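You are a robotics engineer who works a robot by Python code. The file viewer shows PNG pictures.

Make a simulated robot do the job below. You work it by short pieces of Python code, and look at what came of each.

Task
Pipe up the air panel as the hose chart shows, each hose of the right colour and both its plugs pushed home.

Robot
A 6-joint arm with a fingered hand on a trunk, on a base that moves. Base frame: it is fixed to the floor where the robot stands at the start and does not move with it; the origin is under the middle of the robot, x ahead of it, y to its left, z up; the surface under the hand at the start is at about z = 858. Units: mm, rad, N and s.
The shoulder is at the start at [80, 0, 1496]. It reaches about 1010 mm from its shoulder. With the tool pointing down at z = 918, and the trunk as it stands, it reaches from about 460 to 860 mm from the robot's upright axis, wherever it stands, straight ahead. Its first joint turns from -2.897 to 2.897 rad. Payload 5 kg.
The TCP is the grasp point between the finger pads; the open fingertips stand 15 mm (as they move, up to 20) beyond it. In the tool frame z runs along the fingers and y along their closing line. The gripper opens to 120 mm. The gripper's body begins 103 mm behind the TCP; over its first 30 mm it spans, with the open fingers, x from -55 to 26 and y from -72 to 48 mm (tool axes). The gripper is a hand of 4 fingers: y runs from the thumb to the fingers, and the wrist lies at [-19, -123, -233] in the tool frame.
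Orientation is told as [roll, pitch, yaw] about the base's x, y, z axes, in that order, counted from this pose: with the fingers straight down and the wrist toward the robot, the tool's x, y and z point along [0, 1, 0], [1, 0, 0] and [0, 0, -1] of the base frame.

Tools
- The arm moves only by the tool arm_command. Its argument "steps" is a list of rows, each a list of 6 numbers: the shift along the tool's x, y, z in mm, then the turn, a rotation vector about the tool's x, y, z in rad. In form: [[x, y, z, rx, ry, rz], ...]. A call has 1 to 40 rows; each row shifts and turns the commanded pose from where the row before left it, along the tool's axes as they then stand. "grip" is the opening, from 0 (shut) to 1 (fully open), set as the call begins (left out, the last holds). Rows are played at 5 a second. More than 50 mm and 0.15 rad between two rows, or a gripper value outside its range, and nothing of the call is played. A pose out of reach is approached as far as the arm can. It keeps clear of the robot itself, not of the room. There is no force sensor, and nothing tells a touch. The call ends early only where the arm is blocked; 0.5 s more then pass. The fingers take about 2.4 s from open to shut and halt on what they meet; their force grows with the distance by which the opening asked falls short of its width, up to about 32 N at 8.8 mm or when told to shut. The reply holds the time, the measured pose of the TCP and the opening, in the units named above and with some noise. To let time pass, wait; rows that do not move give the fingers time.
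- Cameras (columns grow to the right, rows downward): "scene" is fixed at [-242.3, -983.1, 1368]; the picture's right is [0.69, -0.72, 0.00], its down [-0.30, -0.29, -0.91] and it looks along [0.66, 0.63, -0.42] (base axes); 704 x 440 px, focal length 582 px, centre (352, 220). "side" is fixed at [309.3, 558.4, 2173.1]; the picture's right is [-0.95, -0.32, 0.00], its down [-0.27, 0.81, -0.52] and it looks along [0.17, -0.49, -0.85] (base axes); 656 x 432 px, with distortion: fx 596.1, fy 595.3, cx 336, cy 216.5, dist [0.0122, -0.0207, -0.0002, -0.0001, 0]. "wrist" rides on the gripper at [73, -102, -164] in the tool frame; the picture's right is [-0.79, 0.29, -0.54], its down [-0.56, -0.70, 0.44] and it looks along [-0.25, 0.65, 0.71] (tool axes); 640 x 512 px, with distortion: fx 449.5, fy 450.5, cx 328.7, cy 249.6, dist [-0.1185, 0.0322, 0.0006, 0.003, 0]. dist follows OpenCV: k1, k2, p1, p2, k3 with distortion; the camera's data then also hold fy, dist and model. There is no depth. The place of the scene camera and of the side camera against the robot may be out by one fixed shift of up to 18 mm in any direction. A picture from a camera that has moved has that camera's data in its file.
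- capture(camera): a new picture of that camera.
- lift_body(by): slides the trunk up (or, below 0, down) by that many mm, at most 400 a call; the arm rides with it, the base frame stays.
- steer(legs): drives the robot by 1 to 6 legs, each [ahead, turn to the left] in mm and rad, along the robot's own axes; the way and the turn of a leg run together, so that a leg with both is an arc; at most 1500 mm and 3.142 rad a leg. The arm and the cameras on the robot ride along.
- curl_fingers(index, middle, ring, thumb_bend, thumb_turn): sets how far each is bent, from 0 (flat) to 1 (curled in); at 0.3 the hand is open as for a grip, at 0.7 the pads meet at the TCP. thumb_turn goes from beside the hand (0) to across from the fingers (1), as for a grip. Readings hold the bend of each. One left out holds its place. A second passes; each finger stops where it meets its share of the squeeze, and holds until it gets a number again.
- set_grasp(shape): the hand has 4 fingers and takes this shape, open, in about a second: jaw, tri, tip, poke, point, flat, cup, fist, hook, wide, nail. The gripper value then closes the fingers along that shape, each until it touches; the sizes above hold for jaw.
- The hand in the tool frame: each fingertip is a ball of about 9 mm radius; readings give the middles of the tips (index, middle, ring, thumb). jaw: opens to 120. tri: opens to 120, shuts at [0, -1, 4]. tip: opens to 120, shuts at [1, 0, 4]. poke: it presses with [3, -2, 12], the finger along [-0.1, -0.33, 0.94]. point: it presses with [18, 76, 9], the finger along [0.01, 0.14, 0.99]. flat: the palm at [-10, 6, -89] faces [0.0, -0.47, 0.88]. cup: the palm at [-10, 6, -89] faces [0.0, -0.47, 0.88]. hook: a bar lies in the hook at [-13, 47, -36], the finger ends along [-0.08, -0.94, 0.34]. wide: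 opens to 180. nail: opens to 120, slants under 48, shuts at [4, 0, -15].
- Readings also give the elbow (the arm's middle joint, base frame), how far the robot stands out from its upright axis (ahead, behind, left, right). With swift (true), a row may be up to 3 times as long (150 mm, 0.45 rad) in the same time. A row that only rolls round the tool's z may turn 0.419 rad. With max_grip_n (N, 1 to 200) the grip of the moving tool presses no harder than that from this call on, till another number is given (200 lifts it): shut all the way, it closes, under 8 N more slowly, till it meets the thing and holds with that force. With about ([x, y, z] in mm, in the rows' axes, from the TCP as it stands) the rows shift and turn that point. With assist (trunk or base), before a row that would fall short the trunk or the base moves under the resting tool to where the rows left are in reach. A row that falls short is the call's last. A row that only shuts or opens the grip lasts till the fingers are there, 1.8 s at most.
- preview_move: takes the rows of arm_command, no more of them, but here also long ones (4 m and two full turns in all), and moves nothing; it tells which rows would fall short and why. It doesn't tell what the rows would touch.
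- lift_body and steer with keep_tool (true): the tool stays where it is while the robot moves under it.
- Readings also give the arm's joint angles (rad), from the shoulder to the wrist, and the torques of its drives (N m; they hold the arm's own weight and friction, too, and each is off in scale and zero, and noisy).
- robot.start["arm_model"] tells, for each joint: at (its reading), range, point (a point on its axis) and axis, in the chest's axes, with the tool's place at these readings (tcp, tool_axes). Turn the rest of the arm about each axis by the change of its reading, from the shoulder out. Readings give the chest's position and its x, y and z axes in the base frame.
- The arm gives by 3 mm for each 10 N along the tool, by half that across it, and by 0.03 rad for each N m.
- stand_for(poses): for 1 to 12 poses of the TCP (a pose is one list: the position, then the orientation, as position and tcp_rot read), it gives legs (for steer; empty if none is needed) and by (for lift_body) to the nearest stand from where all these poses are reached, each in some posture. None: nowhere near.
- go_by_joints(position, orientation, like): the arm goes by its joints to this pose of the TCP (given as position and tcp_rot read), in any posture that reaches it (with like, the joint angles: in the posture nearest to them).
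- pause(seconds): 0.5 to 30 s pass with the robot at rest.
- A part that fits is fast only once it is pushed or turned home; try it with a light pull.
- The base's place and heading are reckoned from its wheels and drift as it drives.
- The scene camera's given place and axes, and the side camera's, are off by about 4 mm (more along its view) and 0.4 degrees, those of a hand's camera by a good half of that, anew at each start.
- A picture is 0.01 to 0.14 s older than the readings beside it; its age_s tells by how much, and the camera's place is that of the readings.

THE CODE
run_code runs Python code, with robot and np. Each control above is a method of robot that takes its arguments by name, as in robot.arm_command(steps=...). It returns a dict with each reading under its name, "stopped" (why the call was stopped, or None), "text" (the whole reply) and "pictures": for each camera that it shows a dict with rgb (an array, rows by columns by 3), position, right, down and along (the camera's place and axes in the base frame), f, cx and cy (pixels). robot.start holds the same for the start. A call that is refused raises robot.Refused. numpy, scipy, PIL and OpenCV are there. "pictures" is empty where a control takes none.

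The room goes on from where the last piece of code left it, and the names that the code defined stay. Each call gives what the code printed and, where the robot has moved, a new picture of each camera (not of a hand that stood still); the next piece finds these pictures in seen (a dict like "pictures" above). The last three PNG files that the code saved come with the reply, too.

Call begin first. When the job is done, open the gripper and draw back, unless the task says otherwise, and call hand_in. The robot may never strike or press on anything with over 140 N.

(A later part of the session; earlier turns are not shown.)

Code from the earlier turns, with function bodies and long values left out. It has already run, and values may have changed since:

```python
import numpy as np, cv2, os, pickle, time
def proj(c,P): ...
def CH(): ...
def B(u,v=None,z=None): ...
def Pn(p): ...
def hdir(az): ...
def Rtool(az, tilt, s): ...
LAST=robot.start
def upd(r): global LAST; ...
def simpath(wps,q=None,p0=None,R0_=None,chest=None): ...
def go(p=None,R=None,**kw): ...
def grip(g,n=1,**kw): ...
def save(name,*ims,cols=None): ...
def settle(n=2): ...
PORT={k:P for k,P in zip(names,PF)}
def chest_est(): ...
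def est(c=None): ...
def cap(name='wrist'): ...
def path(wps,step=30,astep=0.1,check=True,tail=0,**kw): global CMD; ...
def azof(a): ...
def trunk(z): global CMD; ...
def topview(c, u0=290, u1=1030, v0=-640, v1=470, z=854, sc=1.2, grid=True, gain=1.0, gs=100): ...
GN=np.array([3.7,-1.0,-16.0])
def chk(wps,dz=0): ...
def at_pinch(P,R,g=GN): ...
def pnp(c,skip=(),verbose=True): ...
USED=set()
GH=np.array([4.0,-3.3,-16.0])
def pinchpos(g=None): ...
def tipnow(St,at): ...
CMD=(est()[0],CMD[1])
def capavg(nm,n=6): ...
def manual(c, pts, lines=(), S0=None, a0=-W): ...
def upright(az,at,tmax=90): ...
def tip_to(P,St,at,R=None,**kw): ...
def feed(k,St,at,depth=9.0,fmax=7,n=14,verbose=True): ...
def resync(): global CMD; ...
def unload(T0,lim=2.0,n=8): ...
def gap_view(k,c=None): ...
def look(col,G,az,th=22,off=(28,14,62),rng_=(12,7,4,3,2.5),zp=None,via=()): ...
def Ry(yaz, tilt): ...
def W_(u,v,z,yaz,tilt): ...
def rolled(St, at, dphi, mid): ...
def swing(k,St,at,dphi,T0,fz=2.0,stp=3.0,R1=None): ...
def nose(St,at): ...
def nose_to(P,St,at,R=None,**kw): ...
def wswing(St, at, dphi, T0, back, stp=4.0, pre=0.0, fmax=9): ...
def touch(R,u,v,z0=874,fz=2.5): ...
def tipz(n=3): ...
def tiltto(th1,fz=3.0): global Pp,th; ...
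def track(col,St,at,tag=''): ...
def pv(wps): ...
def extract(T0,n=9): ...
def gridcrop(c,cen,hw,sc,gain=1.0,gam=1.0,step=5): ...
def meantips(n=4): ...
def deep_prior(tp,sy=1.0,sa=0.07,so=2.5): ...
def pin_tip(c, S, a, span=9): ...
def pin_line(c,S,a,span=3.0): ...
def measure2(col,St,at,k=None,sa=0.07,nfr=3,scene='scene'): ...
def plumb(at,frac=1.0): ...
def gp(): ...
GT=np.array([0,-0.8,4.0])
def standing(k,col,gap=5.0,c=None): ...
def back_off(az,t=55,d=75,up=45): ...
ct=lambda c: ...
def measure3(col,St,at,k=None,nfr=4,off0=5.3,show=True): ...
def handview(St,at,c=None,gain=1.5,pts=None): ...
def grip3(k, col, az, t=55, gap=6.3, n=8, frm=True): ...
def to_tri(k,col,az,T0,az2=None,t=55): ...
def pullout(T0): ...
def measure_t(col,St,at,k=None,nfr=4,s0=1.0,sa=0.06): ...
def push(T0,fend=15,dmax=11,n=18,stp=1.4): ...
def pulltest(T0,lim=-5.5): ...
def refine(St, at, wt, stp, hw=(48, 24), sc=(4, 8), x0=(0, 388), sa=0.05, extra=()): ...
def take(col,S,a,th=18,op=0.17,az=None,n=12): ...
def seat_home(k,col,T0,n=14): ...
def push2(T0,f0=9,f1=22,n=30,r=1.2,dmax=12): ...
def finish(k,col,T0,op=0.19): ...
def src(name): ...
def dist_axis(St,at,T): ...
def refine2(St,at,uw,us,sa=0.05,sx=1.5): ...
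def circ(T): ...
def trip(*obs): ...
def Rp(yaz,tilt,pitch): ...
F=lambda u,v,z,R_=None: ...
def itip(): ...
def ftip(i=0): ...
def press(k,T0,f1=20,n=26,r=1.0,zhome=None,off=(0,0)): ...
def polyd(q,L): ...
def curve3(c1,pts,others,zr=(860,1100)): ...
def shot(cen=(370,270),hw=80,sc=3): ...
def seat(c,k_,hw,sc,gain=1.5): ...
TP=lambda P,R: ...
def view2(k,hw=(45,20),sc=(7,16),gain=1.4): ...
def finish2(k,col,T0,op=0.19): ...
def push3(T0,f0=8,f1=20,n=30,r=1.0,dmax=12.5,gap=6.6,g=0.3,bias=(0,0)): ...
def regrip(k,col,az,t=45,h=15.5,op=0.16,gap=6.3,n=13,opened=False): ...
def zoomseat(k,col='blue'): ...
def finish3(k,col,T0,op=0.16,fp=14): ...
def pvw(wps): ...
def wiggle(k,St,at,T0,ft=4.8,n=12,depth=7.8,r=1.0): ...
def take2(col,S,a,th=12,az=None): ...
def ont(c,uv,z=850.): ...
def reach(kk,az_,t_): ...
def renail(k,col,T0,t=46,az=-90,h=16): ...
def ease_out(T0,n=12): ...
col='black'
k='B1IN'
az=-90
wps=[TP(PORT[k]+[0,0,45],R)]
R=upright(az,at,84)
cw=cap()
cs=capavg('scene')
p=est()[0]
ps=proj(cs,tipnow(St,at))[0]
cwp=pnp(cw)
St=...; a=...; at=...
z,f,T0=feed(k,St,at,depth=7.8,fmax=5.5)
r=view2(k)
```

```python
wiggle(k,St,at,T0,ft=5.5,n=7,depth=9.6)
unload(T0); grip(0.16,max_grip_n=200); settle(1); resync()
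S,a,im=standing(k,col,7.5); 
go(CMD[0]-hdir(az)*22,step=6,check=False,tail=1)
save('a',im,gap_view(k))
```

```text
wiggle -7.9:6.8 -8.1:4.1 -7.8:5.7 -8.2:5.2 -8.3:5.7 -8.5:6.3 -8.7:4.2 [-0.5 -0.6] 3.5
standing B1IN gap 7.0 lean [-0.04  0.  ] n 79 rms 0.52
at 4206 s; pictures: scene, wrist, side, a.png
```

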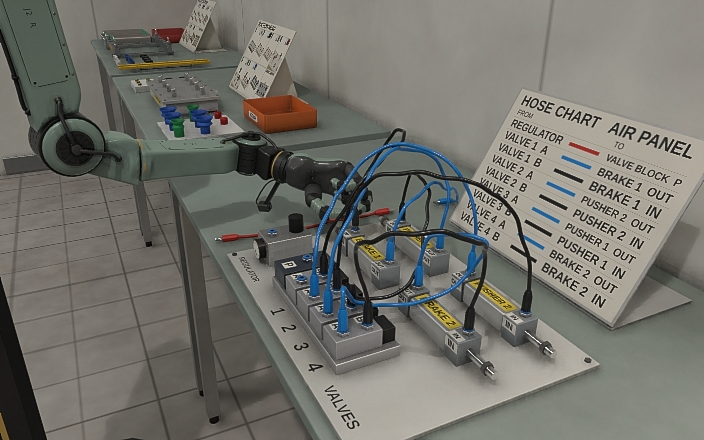

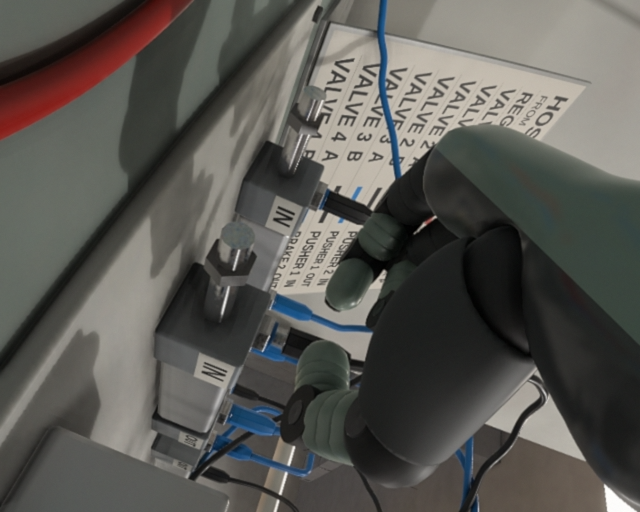

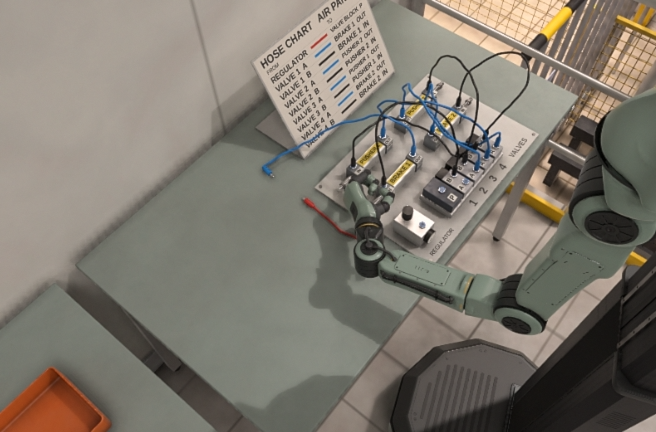

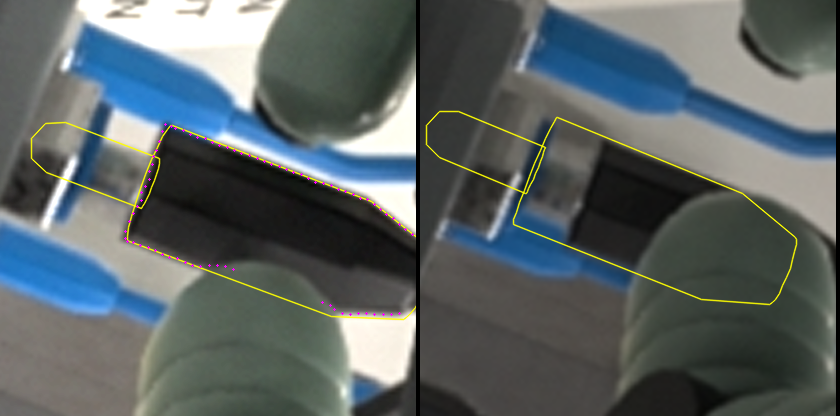

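```python
P0=pinchpos(GH); 
wps=[at_pinch(P0-hdir(az)*55+[0,0,40],Rtool(az,50,1),GH)]
assert chk(wps); path(wps,step=12,tail=1)
upd(robot.set_grasp(shape='tri')); grip(0.17,max_grip_n=200)
R=Rtool(az,45,1); P=PORT[k]+[0,0,7+15.5]
wps=[(P-hdir(az)*45+[0,0,12]-R@GT,R)]; assert chk(wps); path(wps,step=12,tail=1)
T0,ims=regrip(k,col,az,t=44,n=15,gap=7,opened=True); save('a',*ims)
```

```text
sim err 0.0 margin 0.73 jump 0.13 [ 0.14 -0.05  1.84 -0.88 -1.22 -0.04]
sim err 0.0 margin 0.73 jump 0.13 [ 0.25 -0.06  1.84 -0.75 -1.15 -0.09]
sim err 0.0 margin 0.73 jump 0.07 [ 0.38 -0.06  1.82 -0.67 -1.04 -0.18]
servo [0.25 0.01 0.26]
standing B1IN gap 6.1 lean [-0.07  0.03] n 82 rms 0.63
regrip w 1.1 [[12.6, 9.9, 6.9], [-11.0, 10.3, 4.7], [-33.3, -6.6, -75.9], [-0.9, -13.7, 3.5]] [ 0.63  0.91 -0.18]
at 4223 s; pictures: scene, wrist, side, a.png
```

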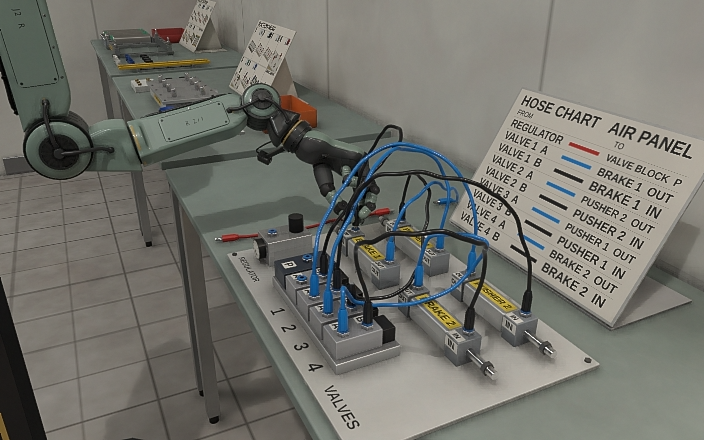

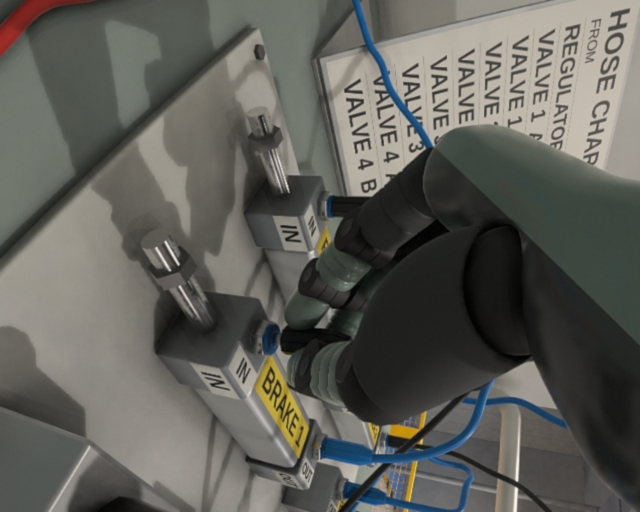

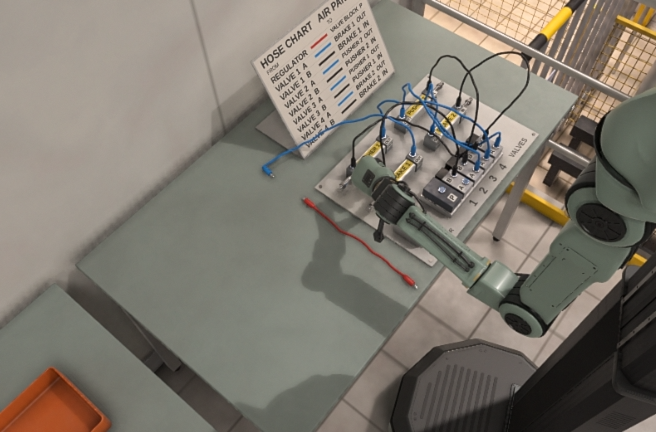

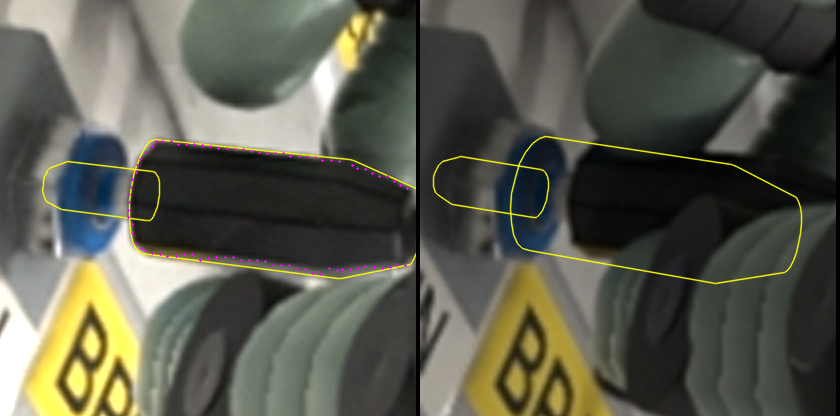

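```python
push3(T0,gap=8,dmax=13,lim=1.8,r=1.2)
save('a',zoomseat(k,col),gap_view(k))
```

```text
push travel:F 0.8:2.6(1,0) 1.7:4.8(0,-1) 2.2:9.2(-1,1) 1.8:4.9(3,-1) 2.2:9.4(0,2) 2.9:9.4(-1,1) 3.4:9.8(-2,-0) 3.5:10.7(-1,-1) 3.2:9.9(1,-1) 3.1:10.8(1,1) 4.5:12.5(0,1) 4.4:11.3(-1,2) 6.5:14.4(-3,1) 7.0:13.3(-1,-1) 7.0:13.6(1,1) 7.7:15.3(1,1) 8.4:15.8(1,3) 9.3:17.1(-2,3) 10.0:15.8(-2,0) 11.5:15.6(0,-2) xy [-1.8  1.8]
at 4244 s; pictures: scene, wrist, side, a.png
```

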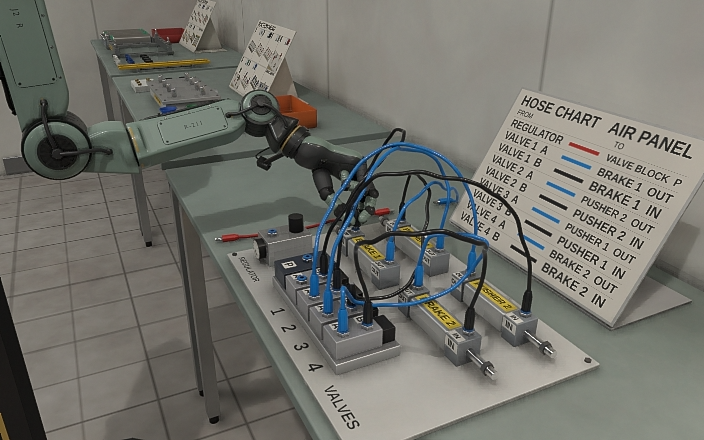

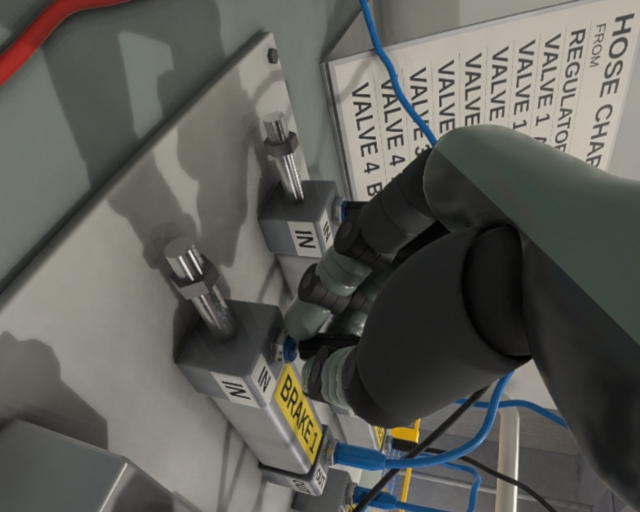

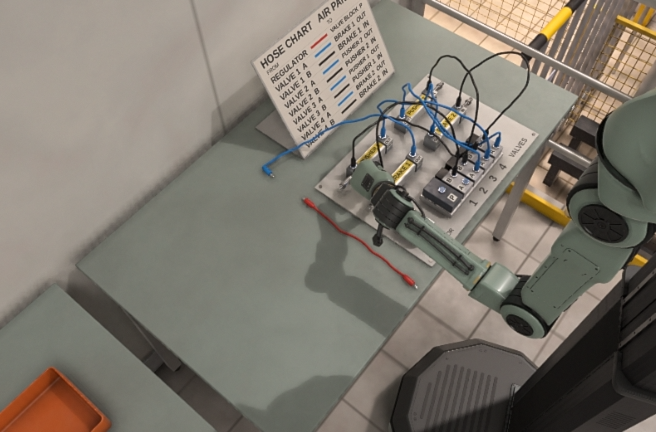

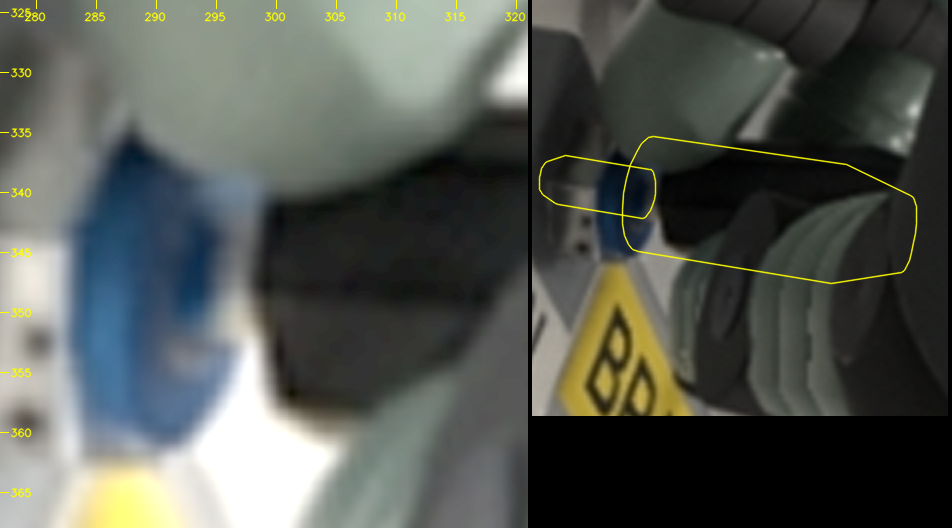

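```python
unload(T0); T0,ims=regrip(k,col,az,t=41,n=17,gap=5.5,h=16.5); 
push3(T0,gap=7.5,dmax=12.5,lim=1.8,r=1.3,f0=9)
save('a',ims[0],zoomseat(k,col),gap_view(k))
```

```text
sim err 0.0 margin 0.72 jump 0.09 [ 0.41 -0.06  1.84 -0.59 -1.05 -0.21]
servo [ 0.14 -0.23 -0.19]
standing B1IN gap 6.2 lean [-0.04  0.01] n 82 rms 0.58
regrip w 5.8 [[11.7, 11.4, 5.0], [-11.1, 9.1, 5.0], [-33.5, -4.6, -78.5], [1.0, -14.2, 3.8]] [-0.53  0.39 -0.58]
push travel:F -0.3:2.6(-1,-0) 0.8:7.4(-1,1) 0.8:7.4(-1,1) 0.9:9.6(-0,0) 1.0:8.9(1,1) 2.3:9.0(-1,1) 2.0:11.0(-2,-1) 2.2:10.7(-1,-3) 2.6:11.2(1,-2) 3.0:11.6(1,3) 6.3:9.9(-0,2) CLICK 7.5:12.1(-2,0) 6.8:12.2(0,-1) 7.4:10.4(-0,-1) 7.4:14.4(-1,-1) xy [-1.8  0.7]
at 4275 s; pictures: scene, wrist, side, a.png
```

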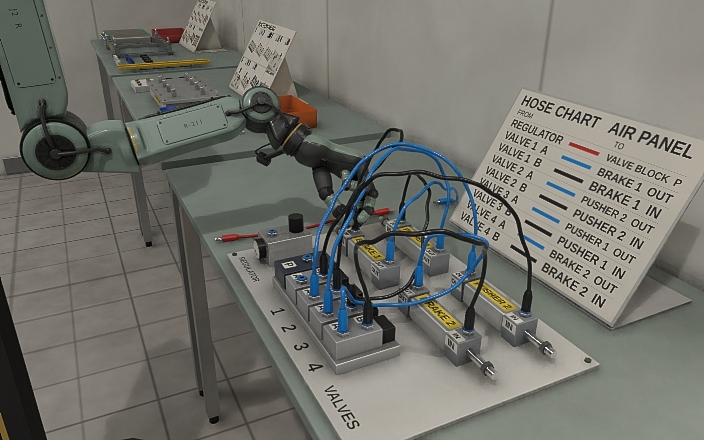

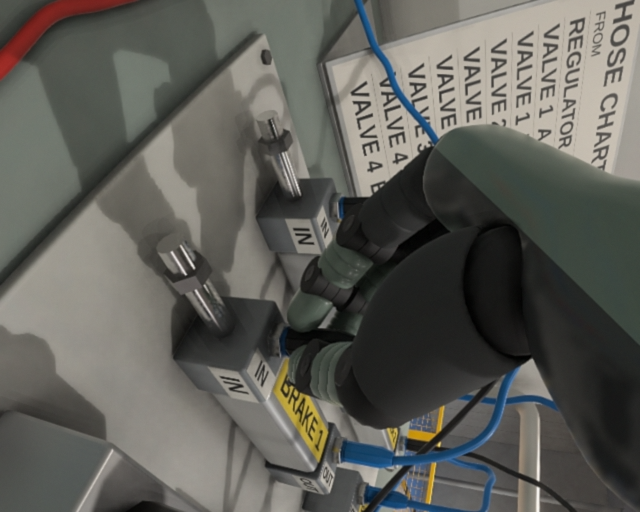

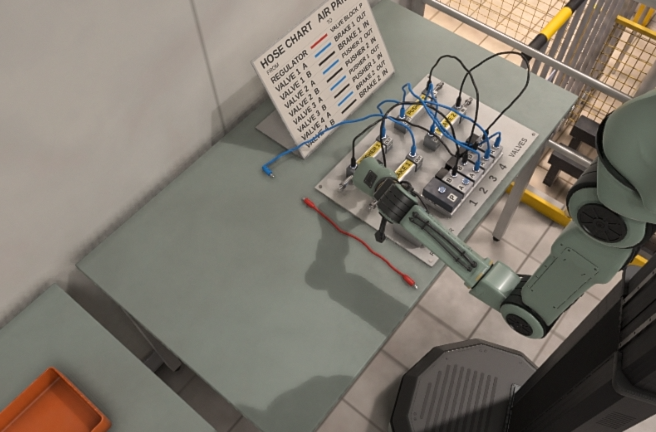

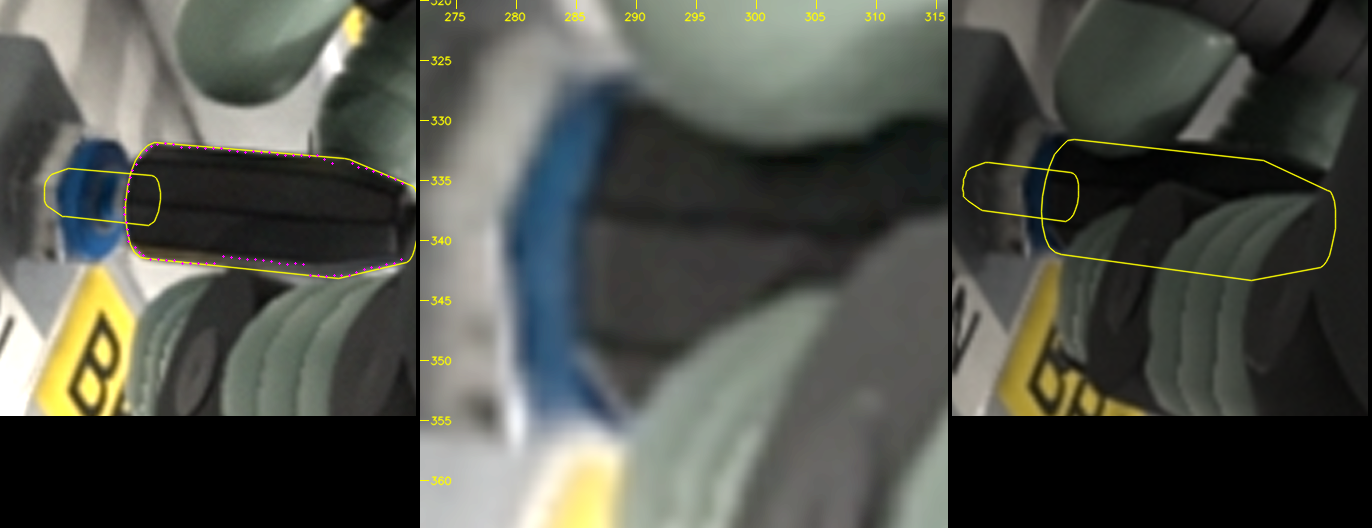

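```python
unload(T0); ims=finish3(k,col,T0); ims.append(gap_view(k)); USED.add(k)
go(CMD[0]-hdir(az)*25+[0,0,8],step=6,check=False)
go(CMD[0]-hdir(az)*45+[0,0,40],step=10)
go(CMD[0]-hdir(az)*60+[0,0,50],step=20,tail=2)
save('a',*ims)
cs=capavg('scene'); cd=capavg('side'); save('b',gridcrop(cs,(360,215),125,3.5),gridcrop(cd,(385,150),125,3.5))
```

```text
pull F -8.8 rise 2.0
pressed again [-1.72 -0.34 16.83]
at 4301 s; pictures: scene, wrist, side, a.png, b.png
```

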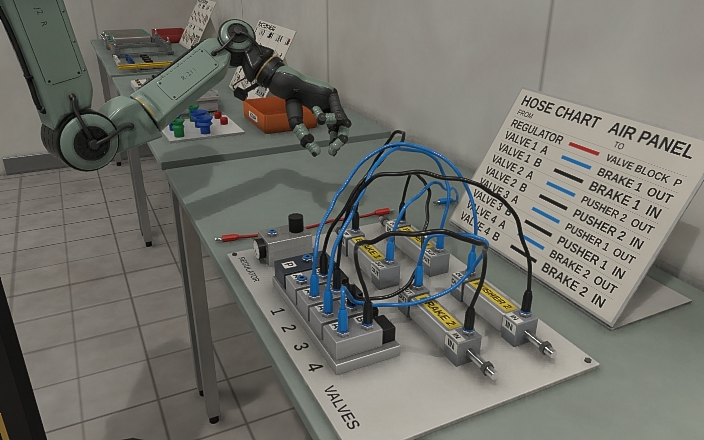

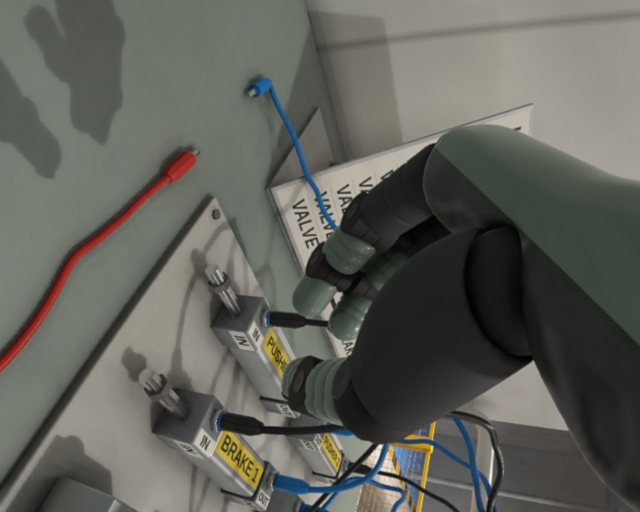

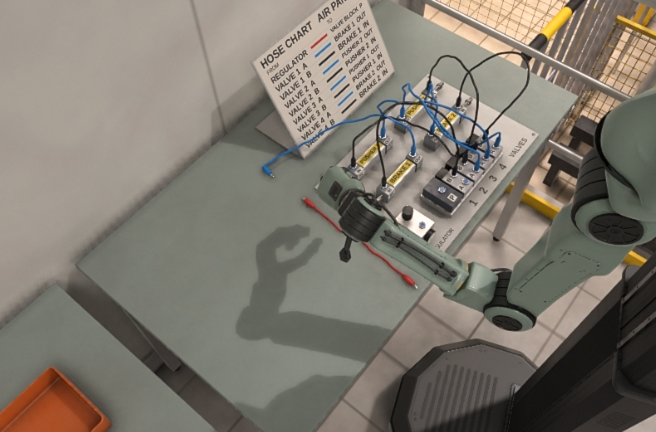

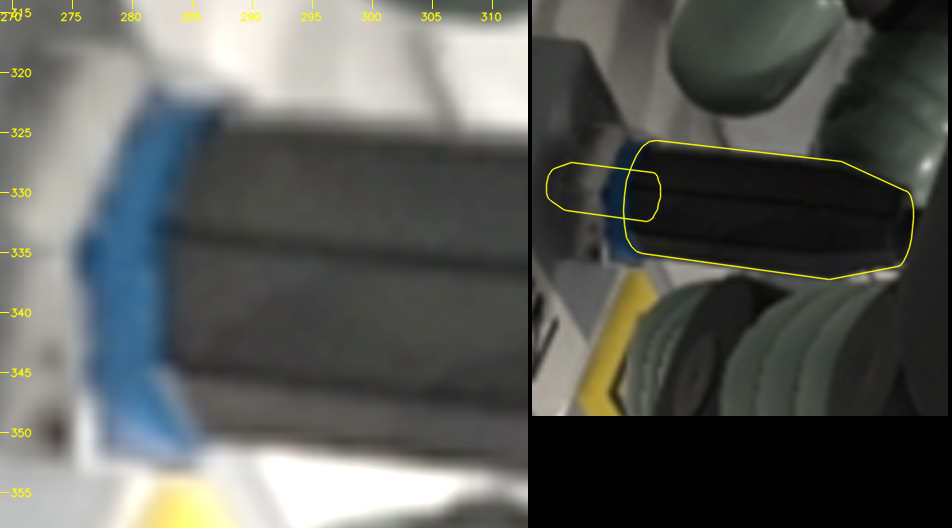

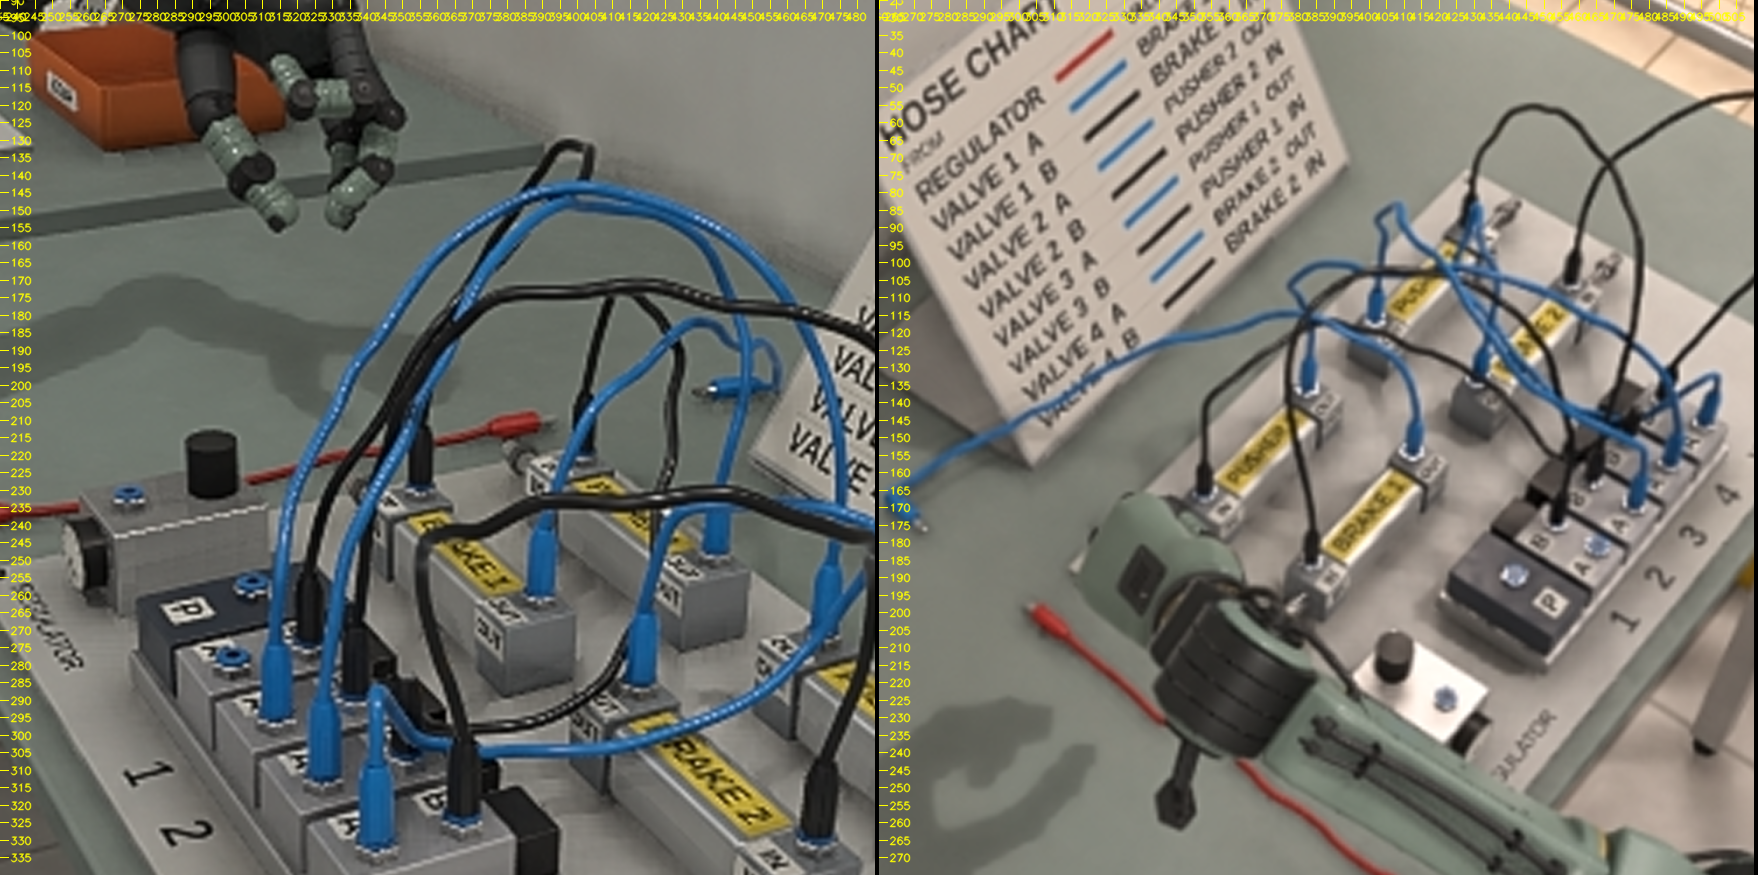

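```python
upd(robot.set_grasp(shape='nail')); grip(0.18,max_grip_n=200)
wps=[W_(600,70,1040,-20,10),W_(640,50,1020,-60,-12)]
print(chk(wps),pvw(wps)); path(wps,tail=1); trunk(1385)
col='red'; S,a,im,c=look(col,B(690,5,856.5),-4,th=26); save('a',im,topview(c,630,750,-55,65,z=856.5,sc=4,gs=50))
```

```text
sim err 0.0 margin 0.37 jump 0.10 [ 0.15  0.24  1.8  -0.55 -1.61  1.18]
True ok
sim err 0.0 margin 0.16 jump 0.11 [ 0.14  0.35  1.41 -0.74 -1.54  1.94]
plug [701.35   3.57 856.67] -5.8 72 72 0.4
at 4313 s; pictures: scene, wrist, side, a.png
```

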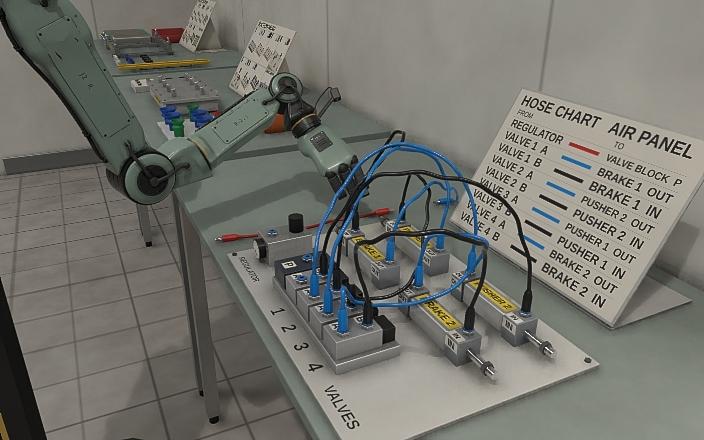

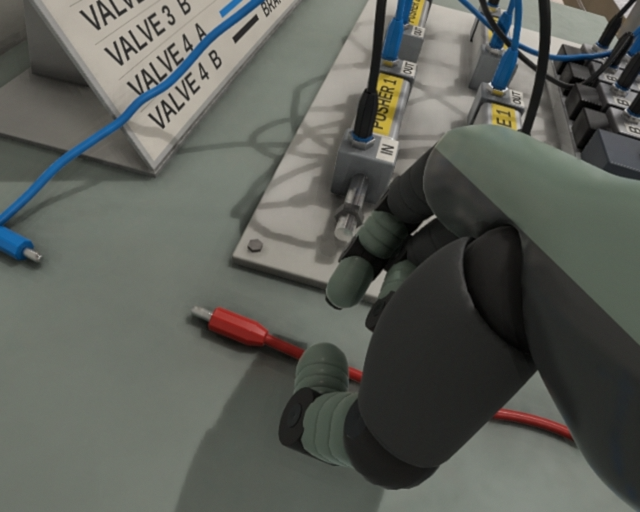

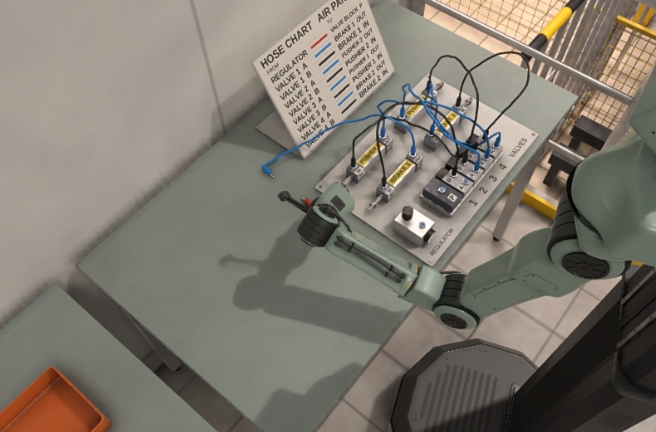

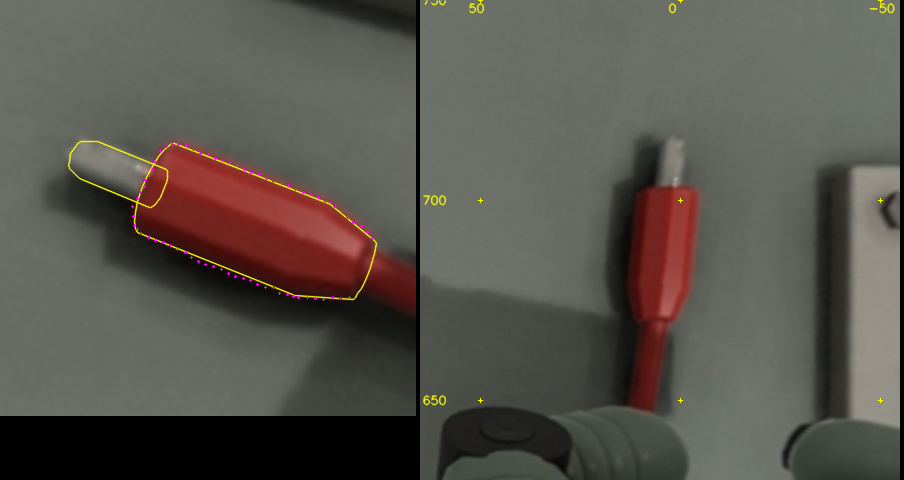

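```python
R=Rtool(azof(a),26,-1); G=S-a*13; print(chk([at_pinch(G+[0,0,30],R),at_pinch(G+[0,0,3],R)]))
St,at,ims=take2(col,S,a,th=26); save('a',*ims)
```

```text
sim err 0.0 margin 0.31 jump 0.09 [ 0.14  0.36  1.39 -0.75 -1.56  1.97]
True
down: pinch-plug [0.24 0.4  4.59] F [-0.55  3.32  6.11]
w 7.5 F [0.72 0.5  3.89]
 t4330.9 n52 rms0.31 S [15.66 -2.67 -5.07] phi 25.4 yaw -4.5 grip 15.1 off [-2.37 -0.18  4.95] w 6.7
at 4331 s; pictures: scene, wrist, side, a.png
```

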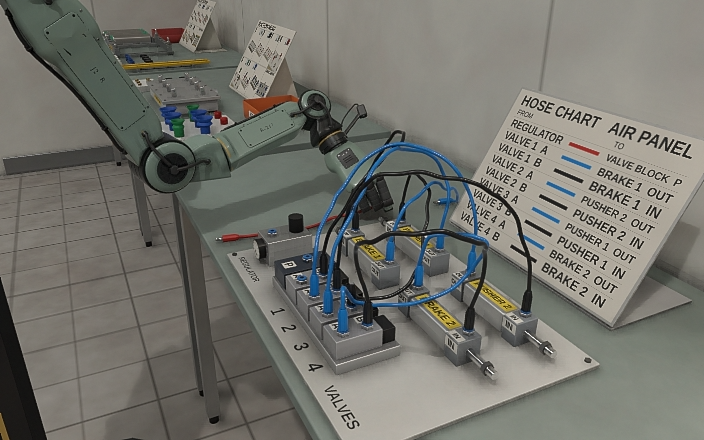

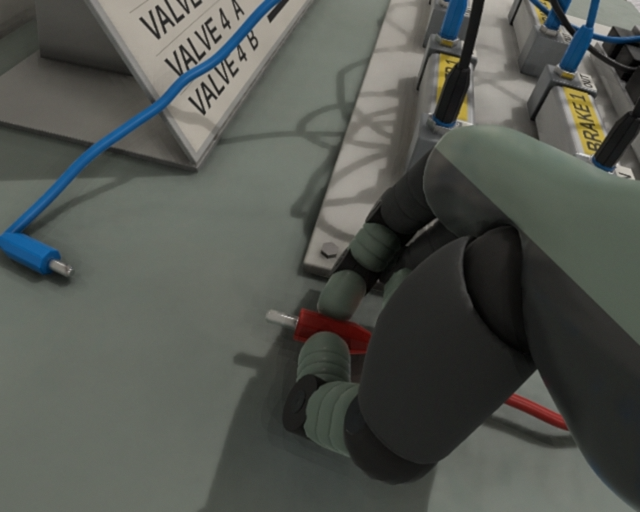

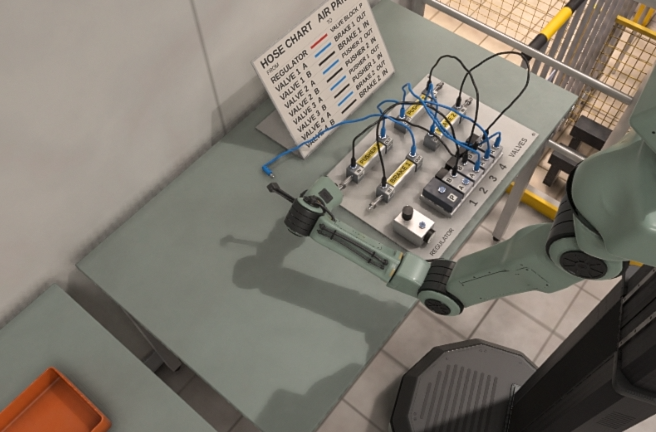

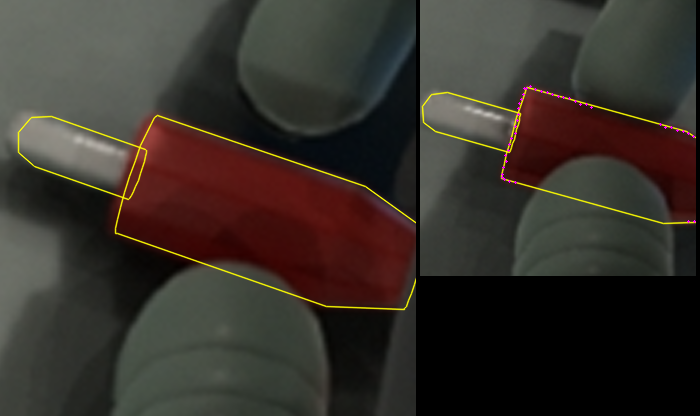

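```python
ims=[]
wps=[W_(700,70,930,-65,-20),W_(680,150,990,-20,0)]
assert chk(wps)
for w in wps:
    path([w],step=20,tail=1); St,at,im=track(col,St,at); ims.append(im)
trunk(1545)
wps=[W_(640,200,1050,10,35)]
assert chk(wps)
for w in wps:
    path([w],step=20,tail=1); St,at,im=track(col,St,at); ims.append(im)
save('a',*ims)
print(pvw([W_(590,220,1215,20,50)]),chk([W_(590,220,1215,20,50)]))
```

```text
sim err 0.0 margin 0.35 jump 0.10 [ 0.07  0.44  1.77 -0.36 -1.66  0.5 ]
 t4332.7 n49 rms0.41 S [15.35 -1.56 -4.59] phi 15.1 yaw -1.3 grip 13.3 off [-2.24 -0.54  8.26] w 6.7
 t4335.0 n47 rms0.56 S [15.56 -2.44 -7.42] phi 6.9 yaw -1.8 grip 11.9 off [-0.87 -0.51  7.03] w 6.6
sim err 0.0 margin 0.61 jump 0.07 [-0.19  0.32  1.57 -0.71 -1.4   0.09]
 t4340.5 n44 rms0.49 S [16.95 -2.38 -9.76] phi -3.4 yaw -2.1 grip 12.0 off [ 0.37 -0.64  6.66] w 6.6
sim err 0.0 margin 0.36 jump 0.08 [-0.35  0.35  1.94 -0.9  -1.64 -0.35]
ok True
at 4341 s; pictures: scene, wrist, side, a.png
```

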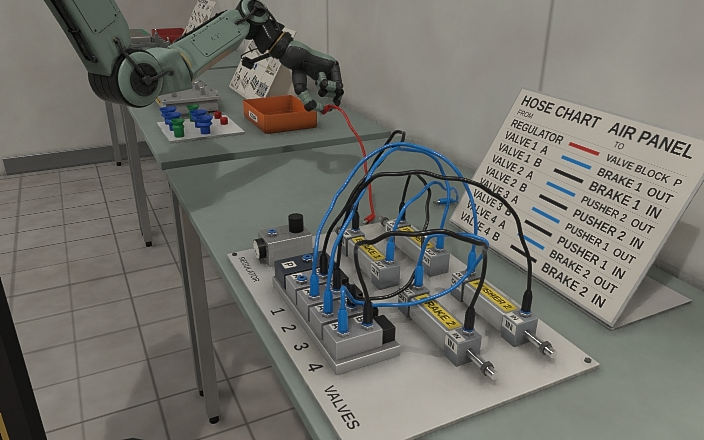

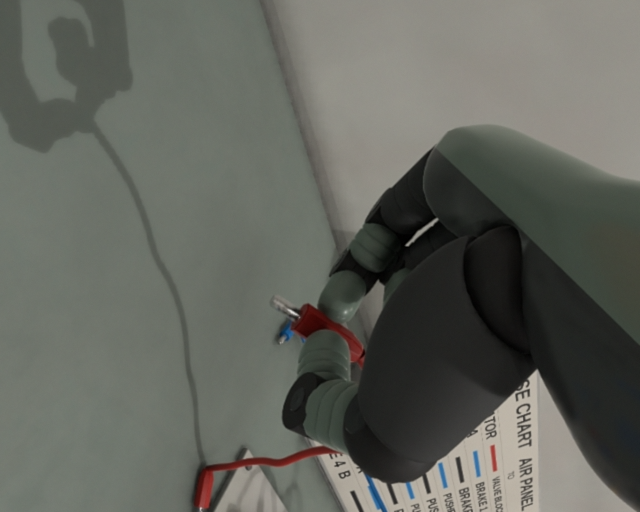

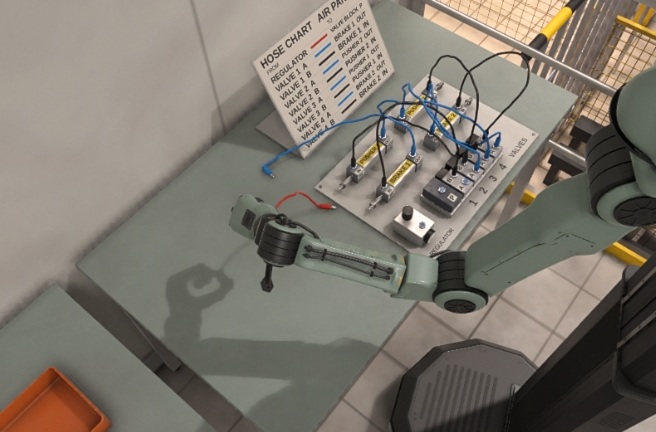

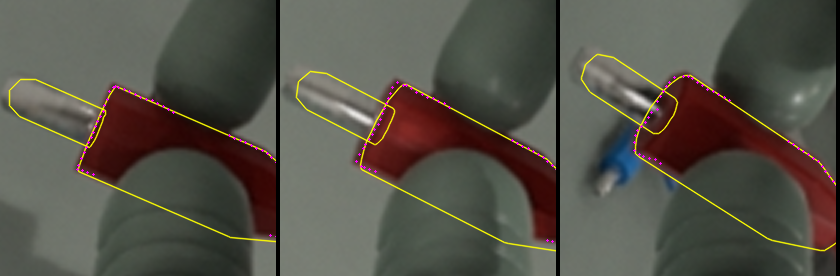

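```python
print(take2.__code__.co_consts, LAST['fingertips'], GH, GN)
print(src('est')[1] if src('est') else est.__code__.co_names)
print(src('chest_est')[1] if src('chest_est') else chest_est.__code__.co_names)
print(robot.start['arm_model'])
def rch(kk,az_,t_,dz=25):
    R=Rtool(az_,t_,1); 
    wps=[at_pinch(B(520,20,1030),Rtool(-60,35,1),GH),at_pinch(PORT[kk]+[0,0,110],Rtool(az_,35,1),GH),at_pinch(PORT[kk]+[0,0,60],R,GH),at_pinch(PORT[kk]+[0,0,dz],R,GH)]
    return pvw(wps)
for kk in ('P','REG'):
    for az_ in (15,0,-10,-20,-30,-40):
        print(kk,az_,[(t_,str(rch(kk,az_,t_))[:12]) for t_ in (56,62,66,70,74)])
```

```text
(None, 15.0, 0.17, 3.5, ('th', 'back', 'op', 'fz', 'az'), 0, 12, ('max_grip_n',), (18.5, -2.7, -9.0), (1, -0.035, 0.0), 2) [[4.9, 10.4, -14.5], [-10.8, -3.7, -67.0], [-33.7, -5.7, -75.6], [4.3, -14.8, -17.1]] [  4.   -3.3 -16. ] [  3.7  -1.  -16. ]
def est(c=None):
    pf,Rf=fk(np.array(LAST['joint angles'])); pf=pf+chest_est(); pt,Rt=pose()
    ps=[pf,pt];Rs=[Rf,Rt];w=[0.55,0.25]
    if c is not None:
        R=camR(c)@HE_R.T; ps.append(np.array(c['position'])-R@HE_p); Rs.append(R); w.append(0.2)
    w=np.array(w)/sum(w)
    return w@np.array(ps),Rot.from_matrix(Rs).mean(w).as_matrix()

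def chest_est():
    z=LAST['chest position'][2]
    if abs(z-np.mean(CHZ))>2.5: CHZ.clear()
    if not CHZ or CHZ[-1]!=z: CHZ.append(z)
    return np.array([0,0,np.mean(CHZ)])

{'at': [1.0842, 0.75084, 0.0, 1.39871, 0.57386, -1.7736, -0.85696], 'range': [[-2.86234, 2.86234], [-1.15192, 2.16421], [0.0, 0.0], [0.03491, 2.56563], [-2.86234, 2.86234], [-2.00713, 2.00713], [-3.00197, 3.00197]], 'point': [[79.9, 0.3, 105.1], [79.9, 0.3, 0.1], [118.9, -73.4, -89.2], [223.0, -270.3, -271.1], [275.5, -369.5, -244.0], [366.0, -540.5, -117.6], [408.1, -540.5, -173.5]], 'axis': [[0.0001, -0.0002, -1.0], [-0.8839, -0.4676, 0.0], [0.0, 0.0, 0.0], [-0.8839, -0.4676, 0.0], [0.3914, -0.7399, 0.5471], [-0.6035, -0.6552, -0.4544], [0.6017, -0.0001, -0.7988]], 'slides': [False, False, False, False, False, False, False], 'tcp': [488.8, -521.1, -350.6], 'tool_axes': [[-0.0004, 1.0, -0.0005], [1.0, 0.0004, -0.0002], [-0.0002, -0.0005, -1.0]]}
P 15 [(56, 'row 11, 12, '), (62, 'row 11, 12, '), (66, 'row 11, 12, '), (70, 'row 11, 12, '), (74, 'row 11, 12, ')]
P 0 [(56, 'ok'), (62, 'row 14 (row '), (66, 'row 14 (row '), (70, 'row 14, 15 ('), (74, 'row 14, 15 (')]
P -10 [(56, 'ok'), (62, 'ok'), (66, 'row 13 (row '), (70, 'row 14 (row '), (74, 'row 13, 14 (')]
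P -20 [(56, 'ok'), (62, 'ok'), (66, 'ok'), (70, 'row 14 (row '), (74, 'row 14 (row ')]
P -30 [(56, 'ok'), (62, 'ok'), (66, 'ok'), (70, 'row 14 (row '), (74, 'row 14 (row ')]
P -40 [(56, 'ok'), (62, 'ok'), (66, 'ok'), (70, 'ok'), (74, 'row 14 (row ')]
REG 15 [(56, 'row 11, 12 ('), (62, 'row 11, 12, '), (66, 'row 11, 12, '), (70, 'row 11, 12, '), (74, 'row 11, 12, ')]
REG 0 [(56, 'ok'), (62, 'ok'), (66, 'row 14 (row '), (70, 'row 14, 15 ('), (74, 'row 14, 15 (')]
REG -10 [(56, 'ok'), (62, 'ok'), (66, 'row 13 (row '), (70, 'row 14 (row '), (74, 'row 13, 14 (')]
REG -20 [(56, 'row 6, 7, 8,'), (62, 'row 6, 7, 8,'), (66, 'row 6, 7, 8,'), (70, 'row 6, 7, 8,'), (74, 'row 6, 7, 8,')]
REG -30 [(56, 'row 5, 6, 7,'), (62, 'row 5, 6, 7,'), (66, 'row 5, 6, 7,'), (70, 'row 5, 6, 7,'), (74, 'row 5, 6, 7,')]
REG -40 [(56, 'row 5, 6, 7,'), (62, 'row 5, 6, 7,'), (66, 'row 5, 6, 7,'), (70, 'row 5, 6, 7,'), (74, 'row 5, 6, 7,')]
at 4341 s; pictures: scene, wrist, side
```

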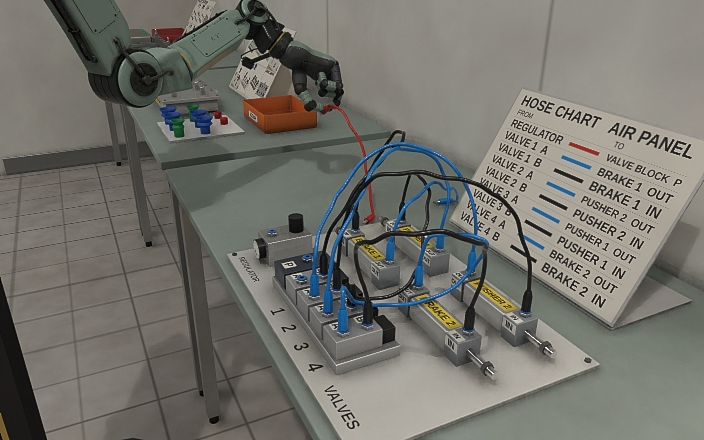

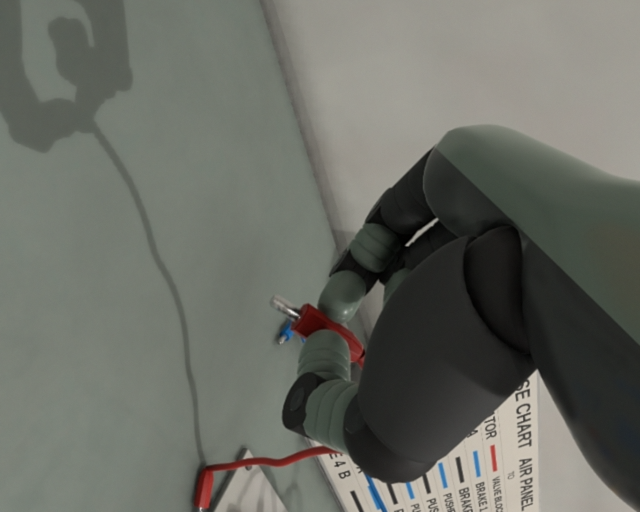

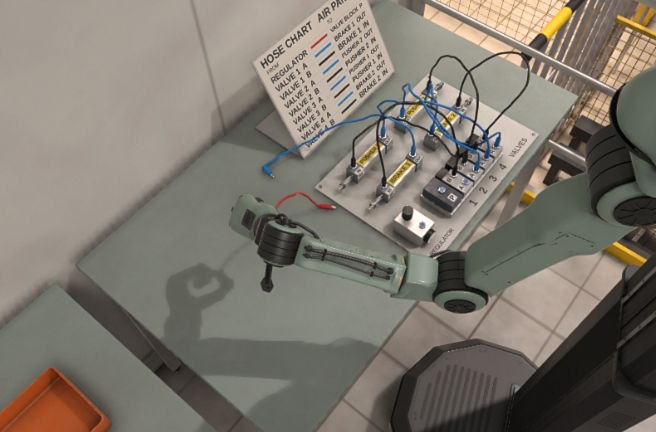

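```python
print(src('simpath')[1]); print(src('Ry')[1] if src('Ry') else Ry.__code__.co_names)
import io,contextlib
def simq(wps,dz=0):
    ch=CH(); q,w_,m,j=simpath(wps,chest=(ch[0]+[0,0,dz],ch[1])); return round(w_,1),round(m,2),round(j,2)
for (u,v,th_) in [(640,360,95),(600,350,105),(540,330,120),(480,300,135),(440,250,150)]:
    R=Rtool(th_,26,-1); wps=[at_pinch(B(u,v,1000),Rtool(th_,0,-1)),at_pinch(B(u,v,900),R),at_pinch(B(u,v,858),R)]
    print(u,v,th_,[(dz,simq(wps,dz)) for dz in (0,-80,-160,-200)])
for yz in (-110,-130,-150):
    print(yz,[(dz,simq([W_(650,150,1100,-40,10),W_(680,100,1000,yz,5),W_(700,80,862,yz,0)],dz)) for dz in (0,-80,-160)])
```

```text
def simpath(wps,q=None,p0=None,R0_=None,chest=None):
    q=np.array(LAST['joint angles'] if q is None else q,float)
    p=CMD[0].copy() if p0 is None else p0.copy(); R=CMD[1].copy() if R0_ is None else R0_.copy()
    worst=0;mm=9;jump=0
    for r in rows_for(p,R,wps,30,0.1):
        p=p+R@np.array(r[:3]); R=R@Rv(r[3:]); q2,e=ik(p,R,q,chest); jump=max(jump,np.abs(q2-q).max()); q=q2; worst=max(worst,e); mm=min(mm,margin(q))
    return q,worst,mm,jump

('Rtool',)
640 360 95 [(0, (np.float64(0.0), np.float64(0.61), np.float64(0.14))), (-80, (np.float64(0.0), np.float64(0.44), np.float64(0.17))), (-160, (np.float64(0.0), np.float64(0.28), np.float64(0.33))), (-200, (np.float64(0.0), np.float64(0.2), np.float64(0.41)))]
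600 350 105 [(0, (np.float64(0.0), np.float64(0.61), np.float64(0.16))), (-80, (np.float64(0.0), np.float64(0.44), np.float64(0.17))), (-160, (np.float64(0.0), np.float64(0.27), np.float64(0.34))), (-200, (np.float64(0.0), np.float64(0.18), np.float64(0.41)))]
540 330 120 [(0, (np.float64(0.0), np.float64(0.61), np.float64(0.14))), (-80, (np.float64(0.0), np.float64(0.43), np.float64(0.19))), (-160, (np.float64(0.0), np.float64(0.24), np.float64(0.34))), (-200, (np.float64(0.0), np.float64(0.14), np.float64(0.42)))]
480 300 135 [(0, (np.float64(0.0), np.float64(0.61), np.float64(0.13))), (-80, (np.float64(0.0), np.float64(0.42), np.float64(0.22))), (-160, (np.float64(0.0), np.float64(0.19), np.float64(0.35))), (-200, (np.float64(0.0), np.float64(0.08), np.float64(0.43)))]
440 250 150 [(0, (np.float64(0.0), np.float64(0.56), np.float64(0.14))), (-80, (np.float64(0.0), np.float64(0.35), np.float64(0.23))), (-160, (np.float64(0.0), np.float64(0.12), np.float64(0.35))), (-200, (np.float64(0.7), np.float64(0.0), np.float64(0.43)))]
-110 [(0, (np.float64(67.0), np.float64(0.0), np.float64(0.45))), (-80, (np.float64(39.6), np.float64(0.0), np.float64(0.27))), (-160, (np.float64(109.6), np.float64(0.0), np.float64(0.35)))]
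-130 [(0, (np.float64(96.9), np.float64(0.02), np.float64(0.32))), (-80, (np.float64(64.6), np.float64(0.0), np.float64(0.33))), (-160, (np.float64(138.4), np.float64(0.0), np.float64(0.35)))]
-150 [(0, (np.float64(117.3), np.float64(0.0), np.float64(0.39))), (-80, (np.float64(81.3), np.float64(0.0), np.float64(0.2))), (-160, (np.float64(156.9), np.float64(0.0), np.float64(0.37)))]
at 4341 s; pictures: none, as the robot has not moved
```

```python
def simq(wps,dz=0):
    ch=CH(); q,w_,m,j=simpath(wps,chest=(ch[0]+[0,0,dz],ch[1])); return '%.0f/%.2f/%.2f'%(w_,m,j)
for yz,tl in ((-100,-20),(-100,-10),(-90,-15),(-80,-10),(-70,-10)):
    print(yz,tl,[(dz,simq([W_(650,260,1000,-10,15),W_(670,250,960,-50,-5),W_(690,230,930,yz,tl),W_(765,200,862,yz,tl)],dz)) for dz in (-80,-160,-220,-280)])
for (u,v,th_) in [(450,250,160),(450,250,170),(450,250,180),(450,200,170),(450,200,185)]:
    R=Rtool(th_,26,-1); wps=[at_pinch(B(u,v,1000),Rtool(th_,0,-1)),at_pinch(B(u,v,900),R),at_pinch(B(u,v,858),R)]
    print(u,v,th_,[(dz,simq(wps,dz)) for dz in (0,-80)])
```

```text
-100 -20 [(-80, '51/0.29/0.23'), (-160, '16/0.04/0.44'), (-220, '5/0.00/0.44'), (-280, '44/0.00/0.54')]
-100 -10 [(-80, '72/0.00/0.53'), (-160, '41/0.05/0.35'), (-220, '32/0.00/0.44'), (-280, '75/0.00/0.54')]
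-90 -15 [(-80, '38/0.30/0.28'), (-160, '0/0.12/0.33'), (-220, '0/0.01/0.44'), (-280, '34/0.00/0.54')]
-80 -10 [(-80, '31/0.00/0.57'), (-160, '0/0.15/0.33'), (-220, '0/0.04/0.44'), (-280, '24/0.00/0.54')]
-70 -10 [(-80, '8/0.01/0.54'), (-160, '0/0.22/0.33'), (-220, '0/0.11/0.44'), (-280, '0/0.01/0.54')]
450 250 160 [(0, '0/0.47/0.15'), (-80, '0/0.28/0.23')]
450 250 170 [(0, '0/0.38/0.17'), (-80, '0/0.20/0.22')]
450 250 180 [(0, '0/0.30/0.19'), (-80, '0/0.12/0.22')]
450 200 170 [(0, '0/0.30/0.17'), (-80, '0/0.13/0.23')]
450 200 185 [(0, '0/0.18/0.19'), (-80, '0/0.01/0.22')]
at 4341 s; pictures: none, as the robot has not moved
```

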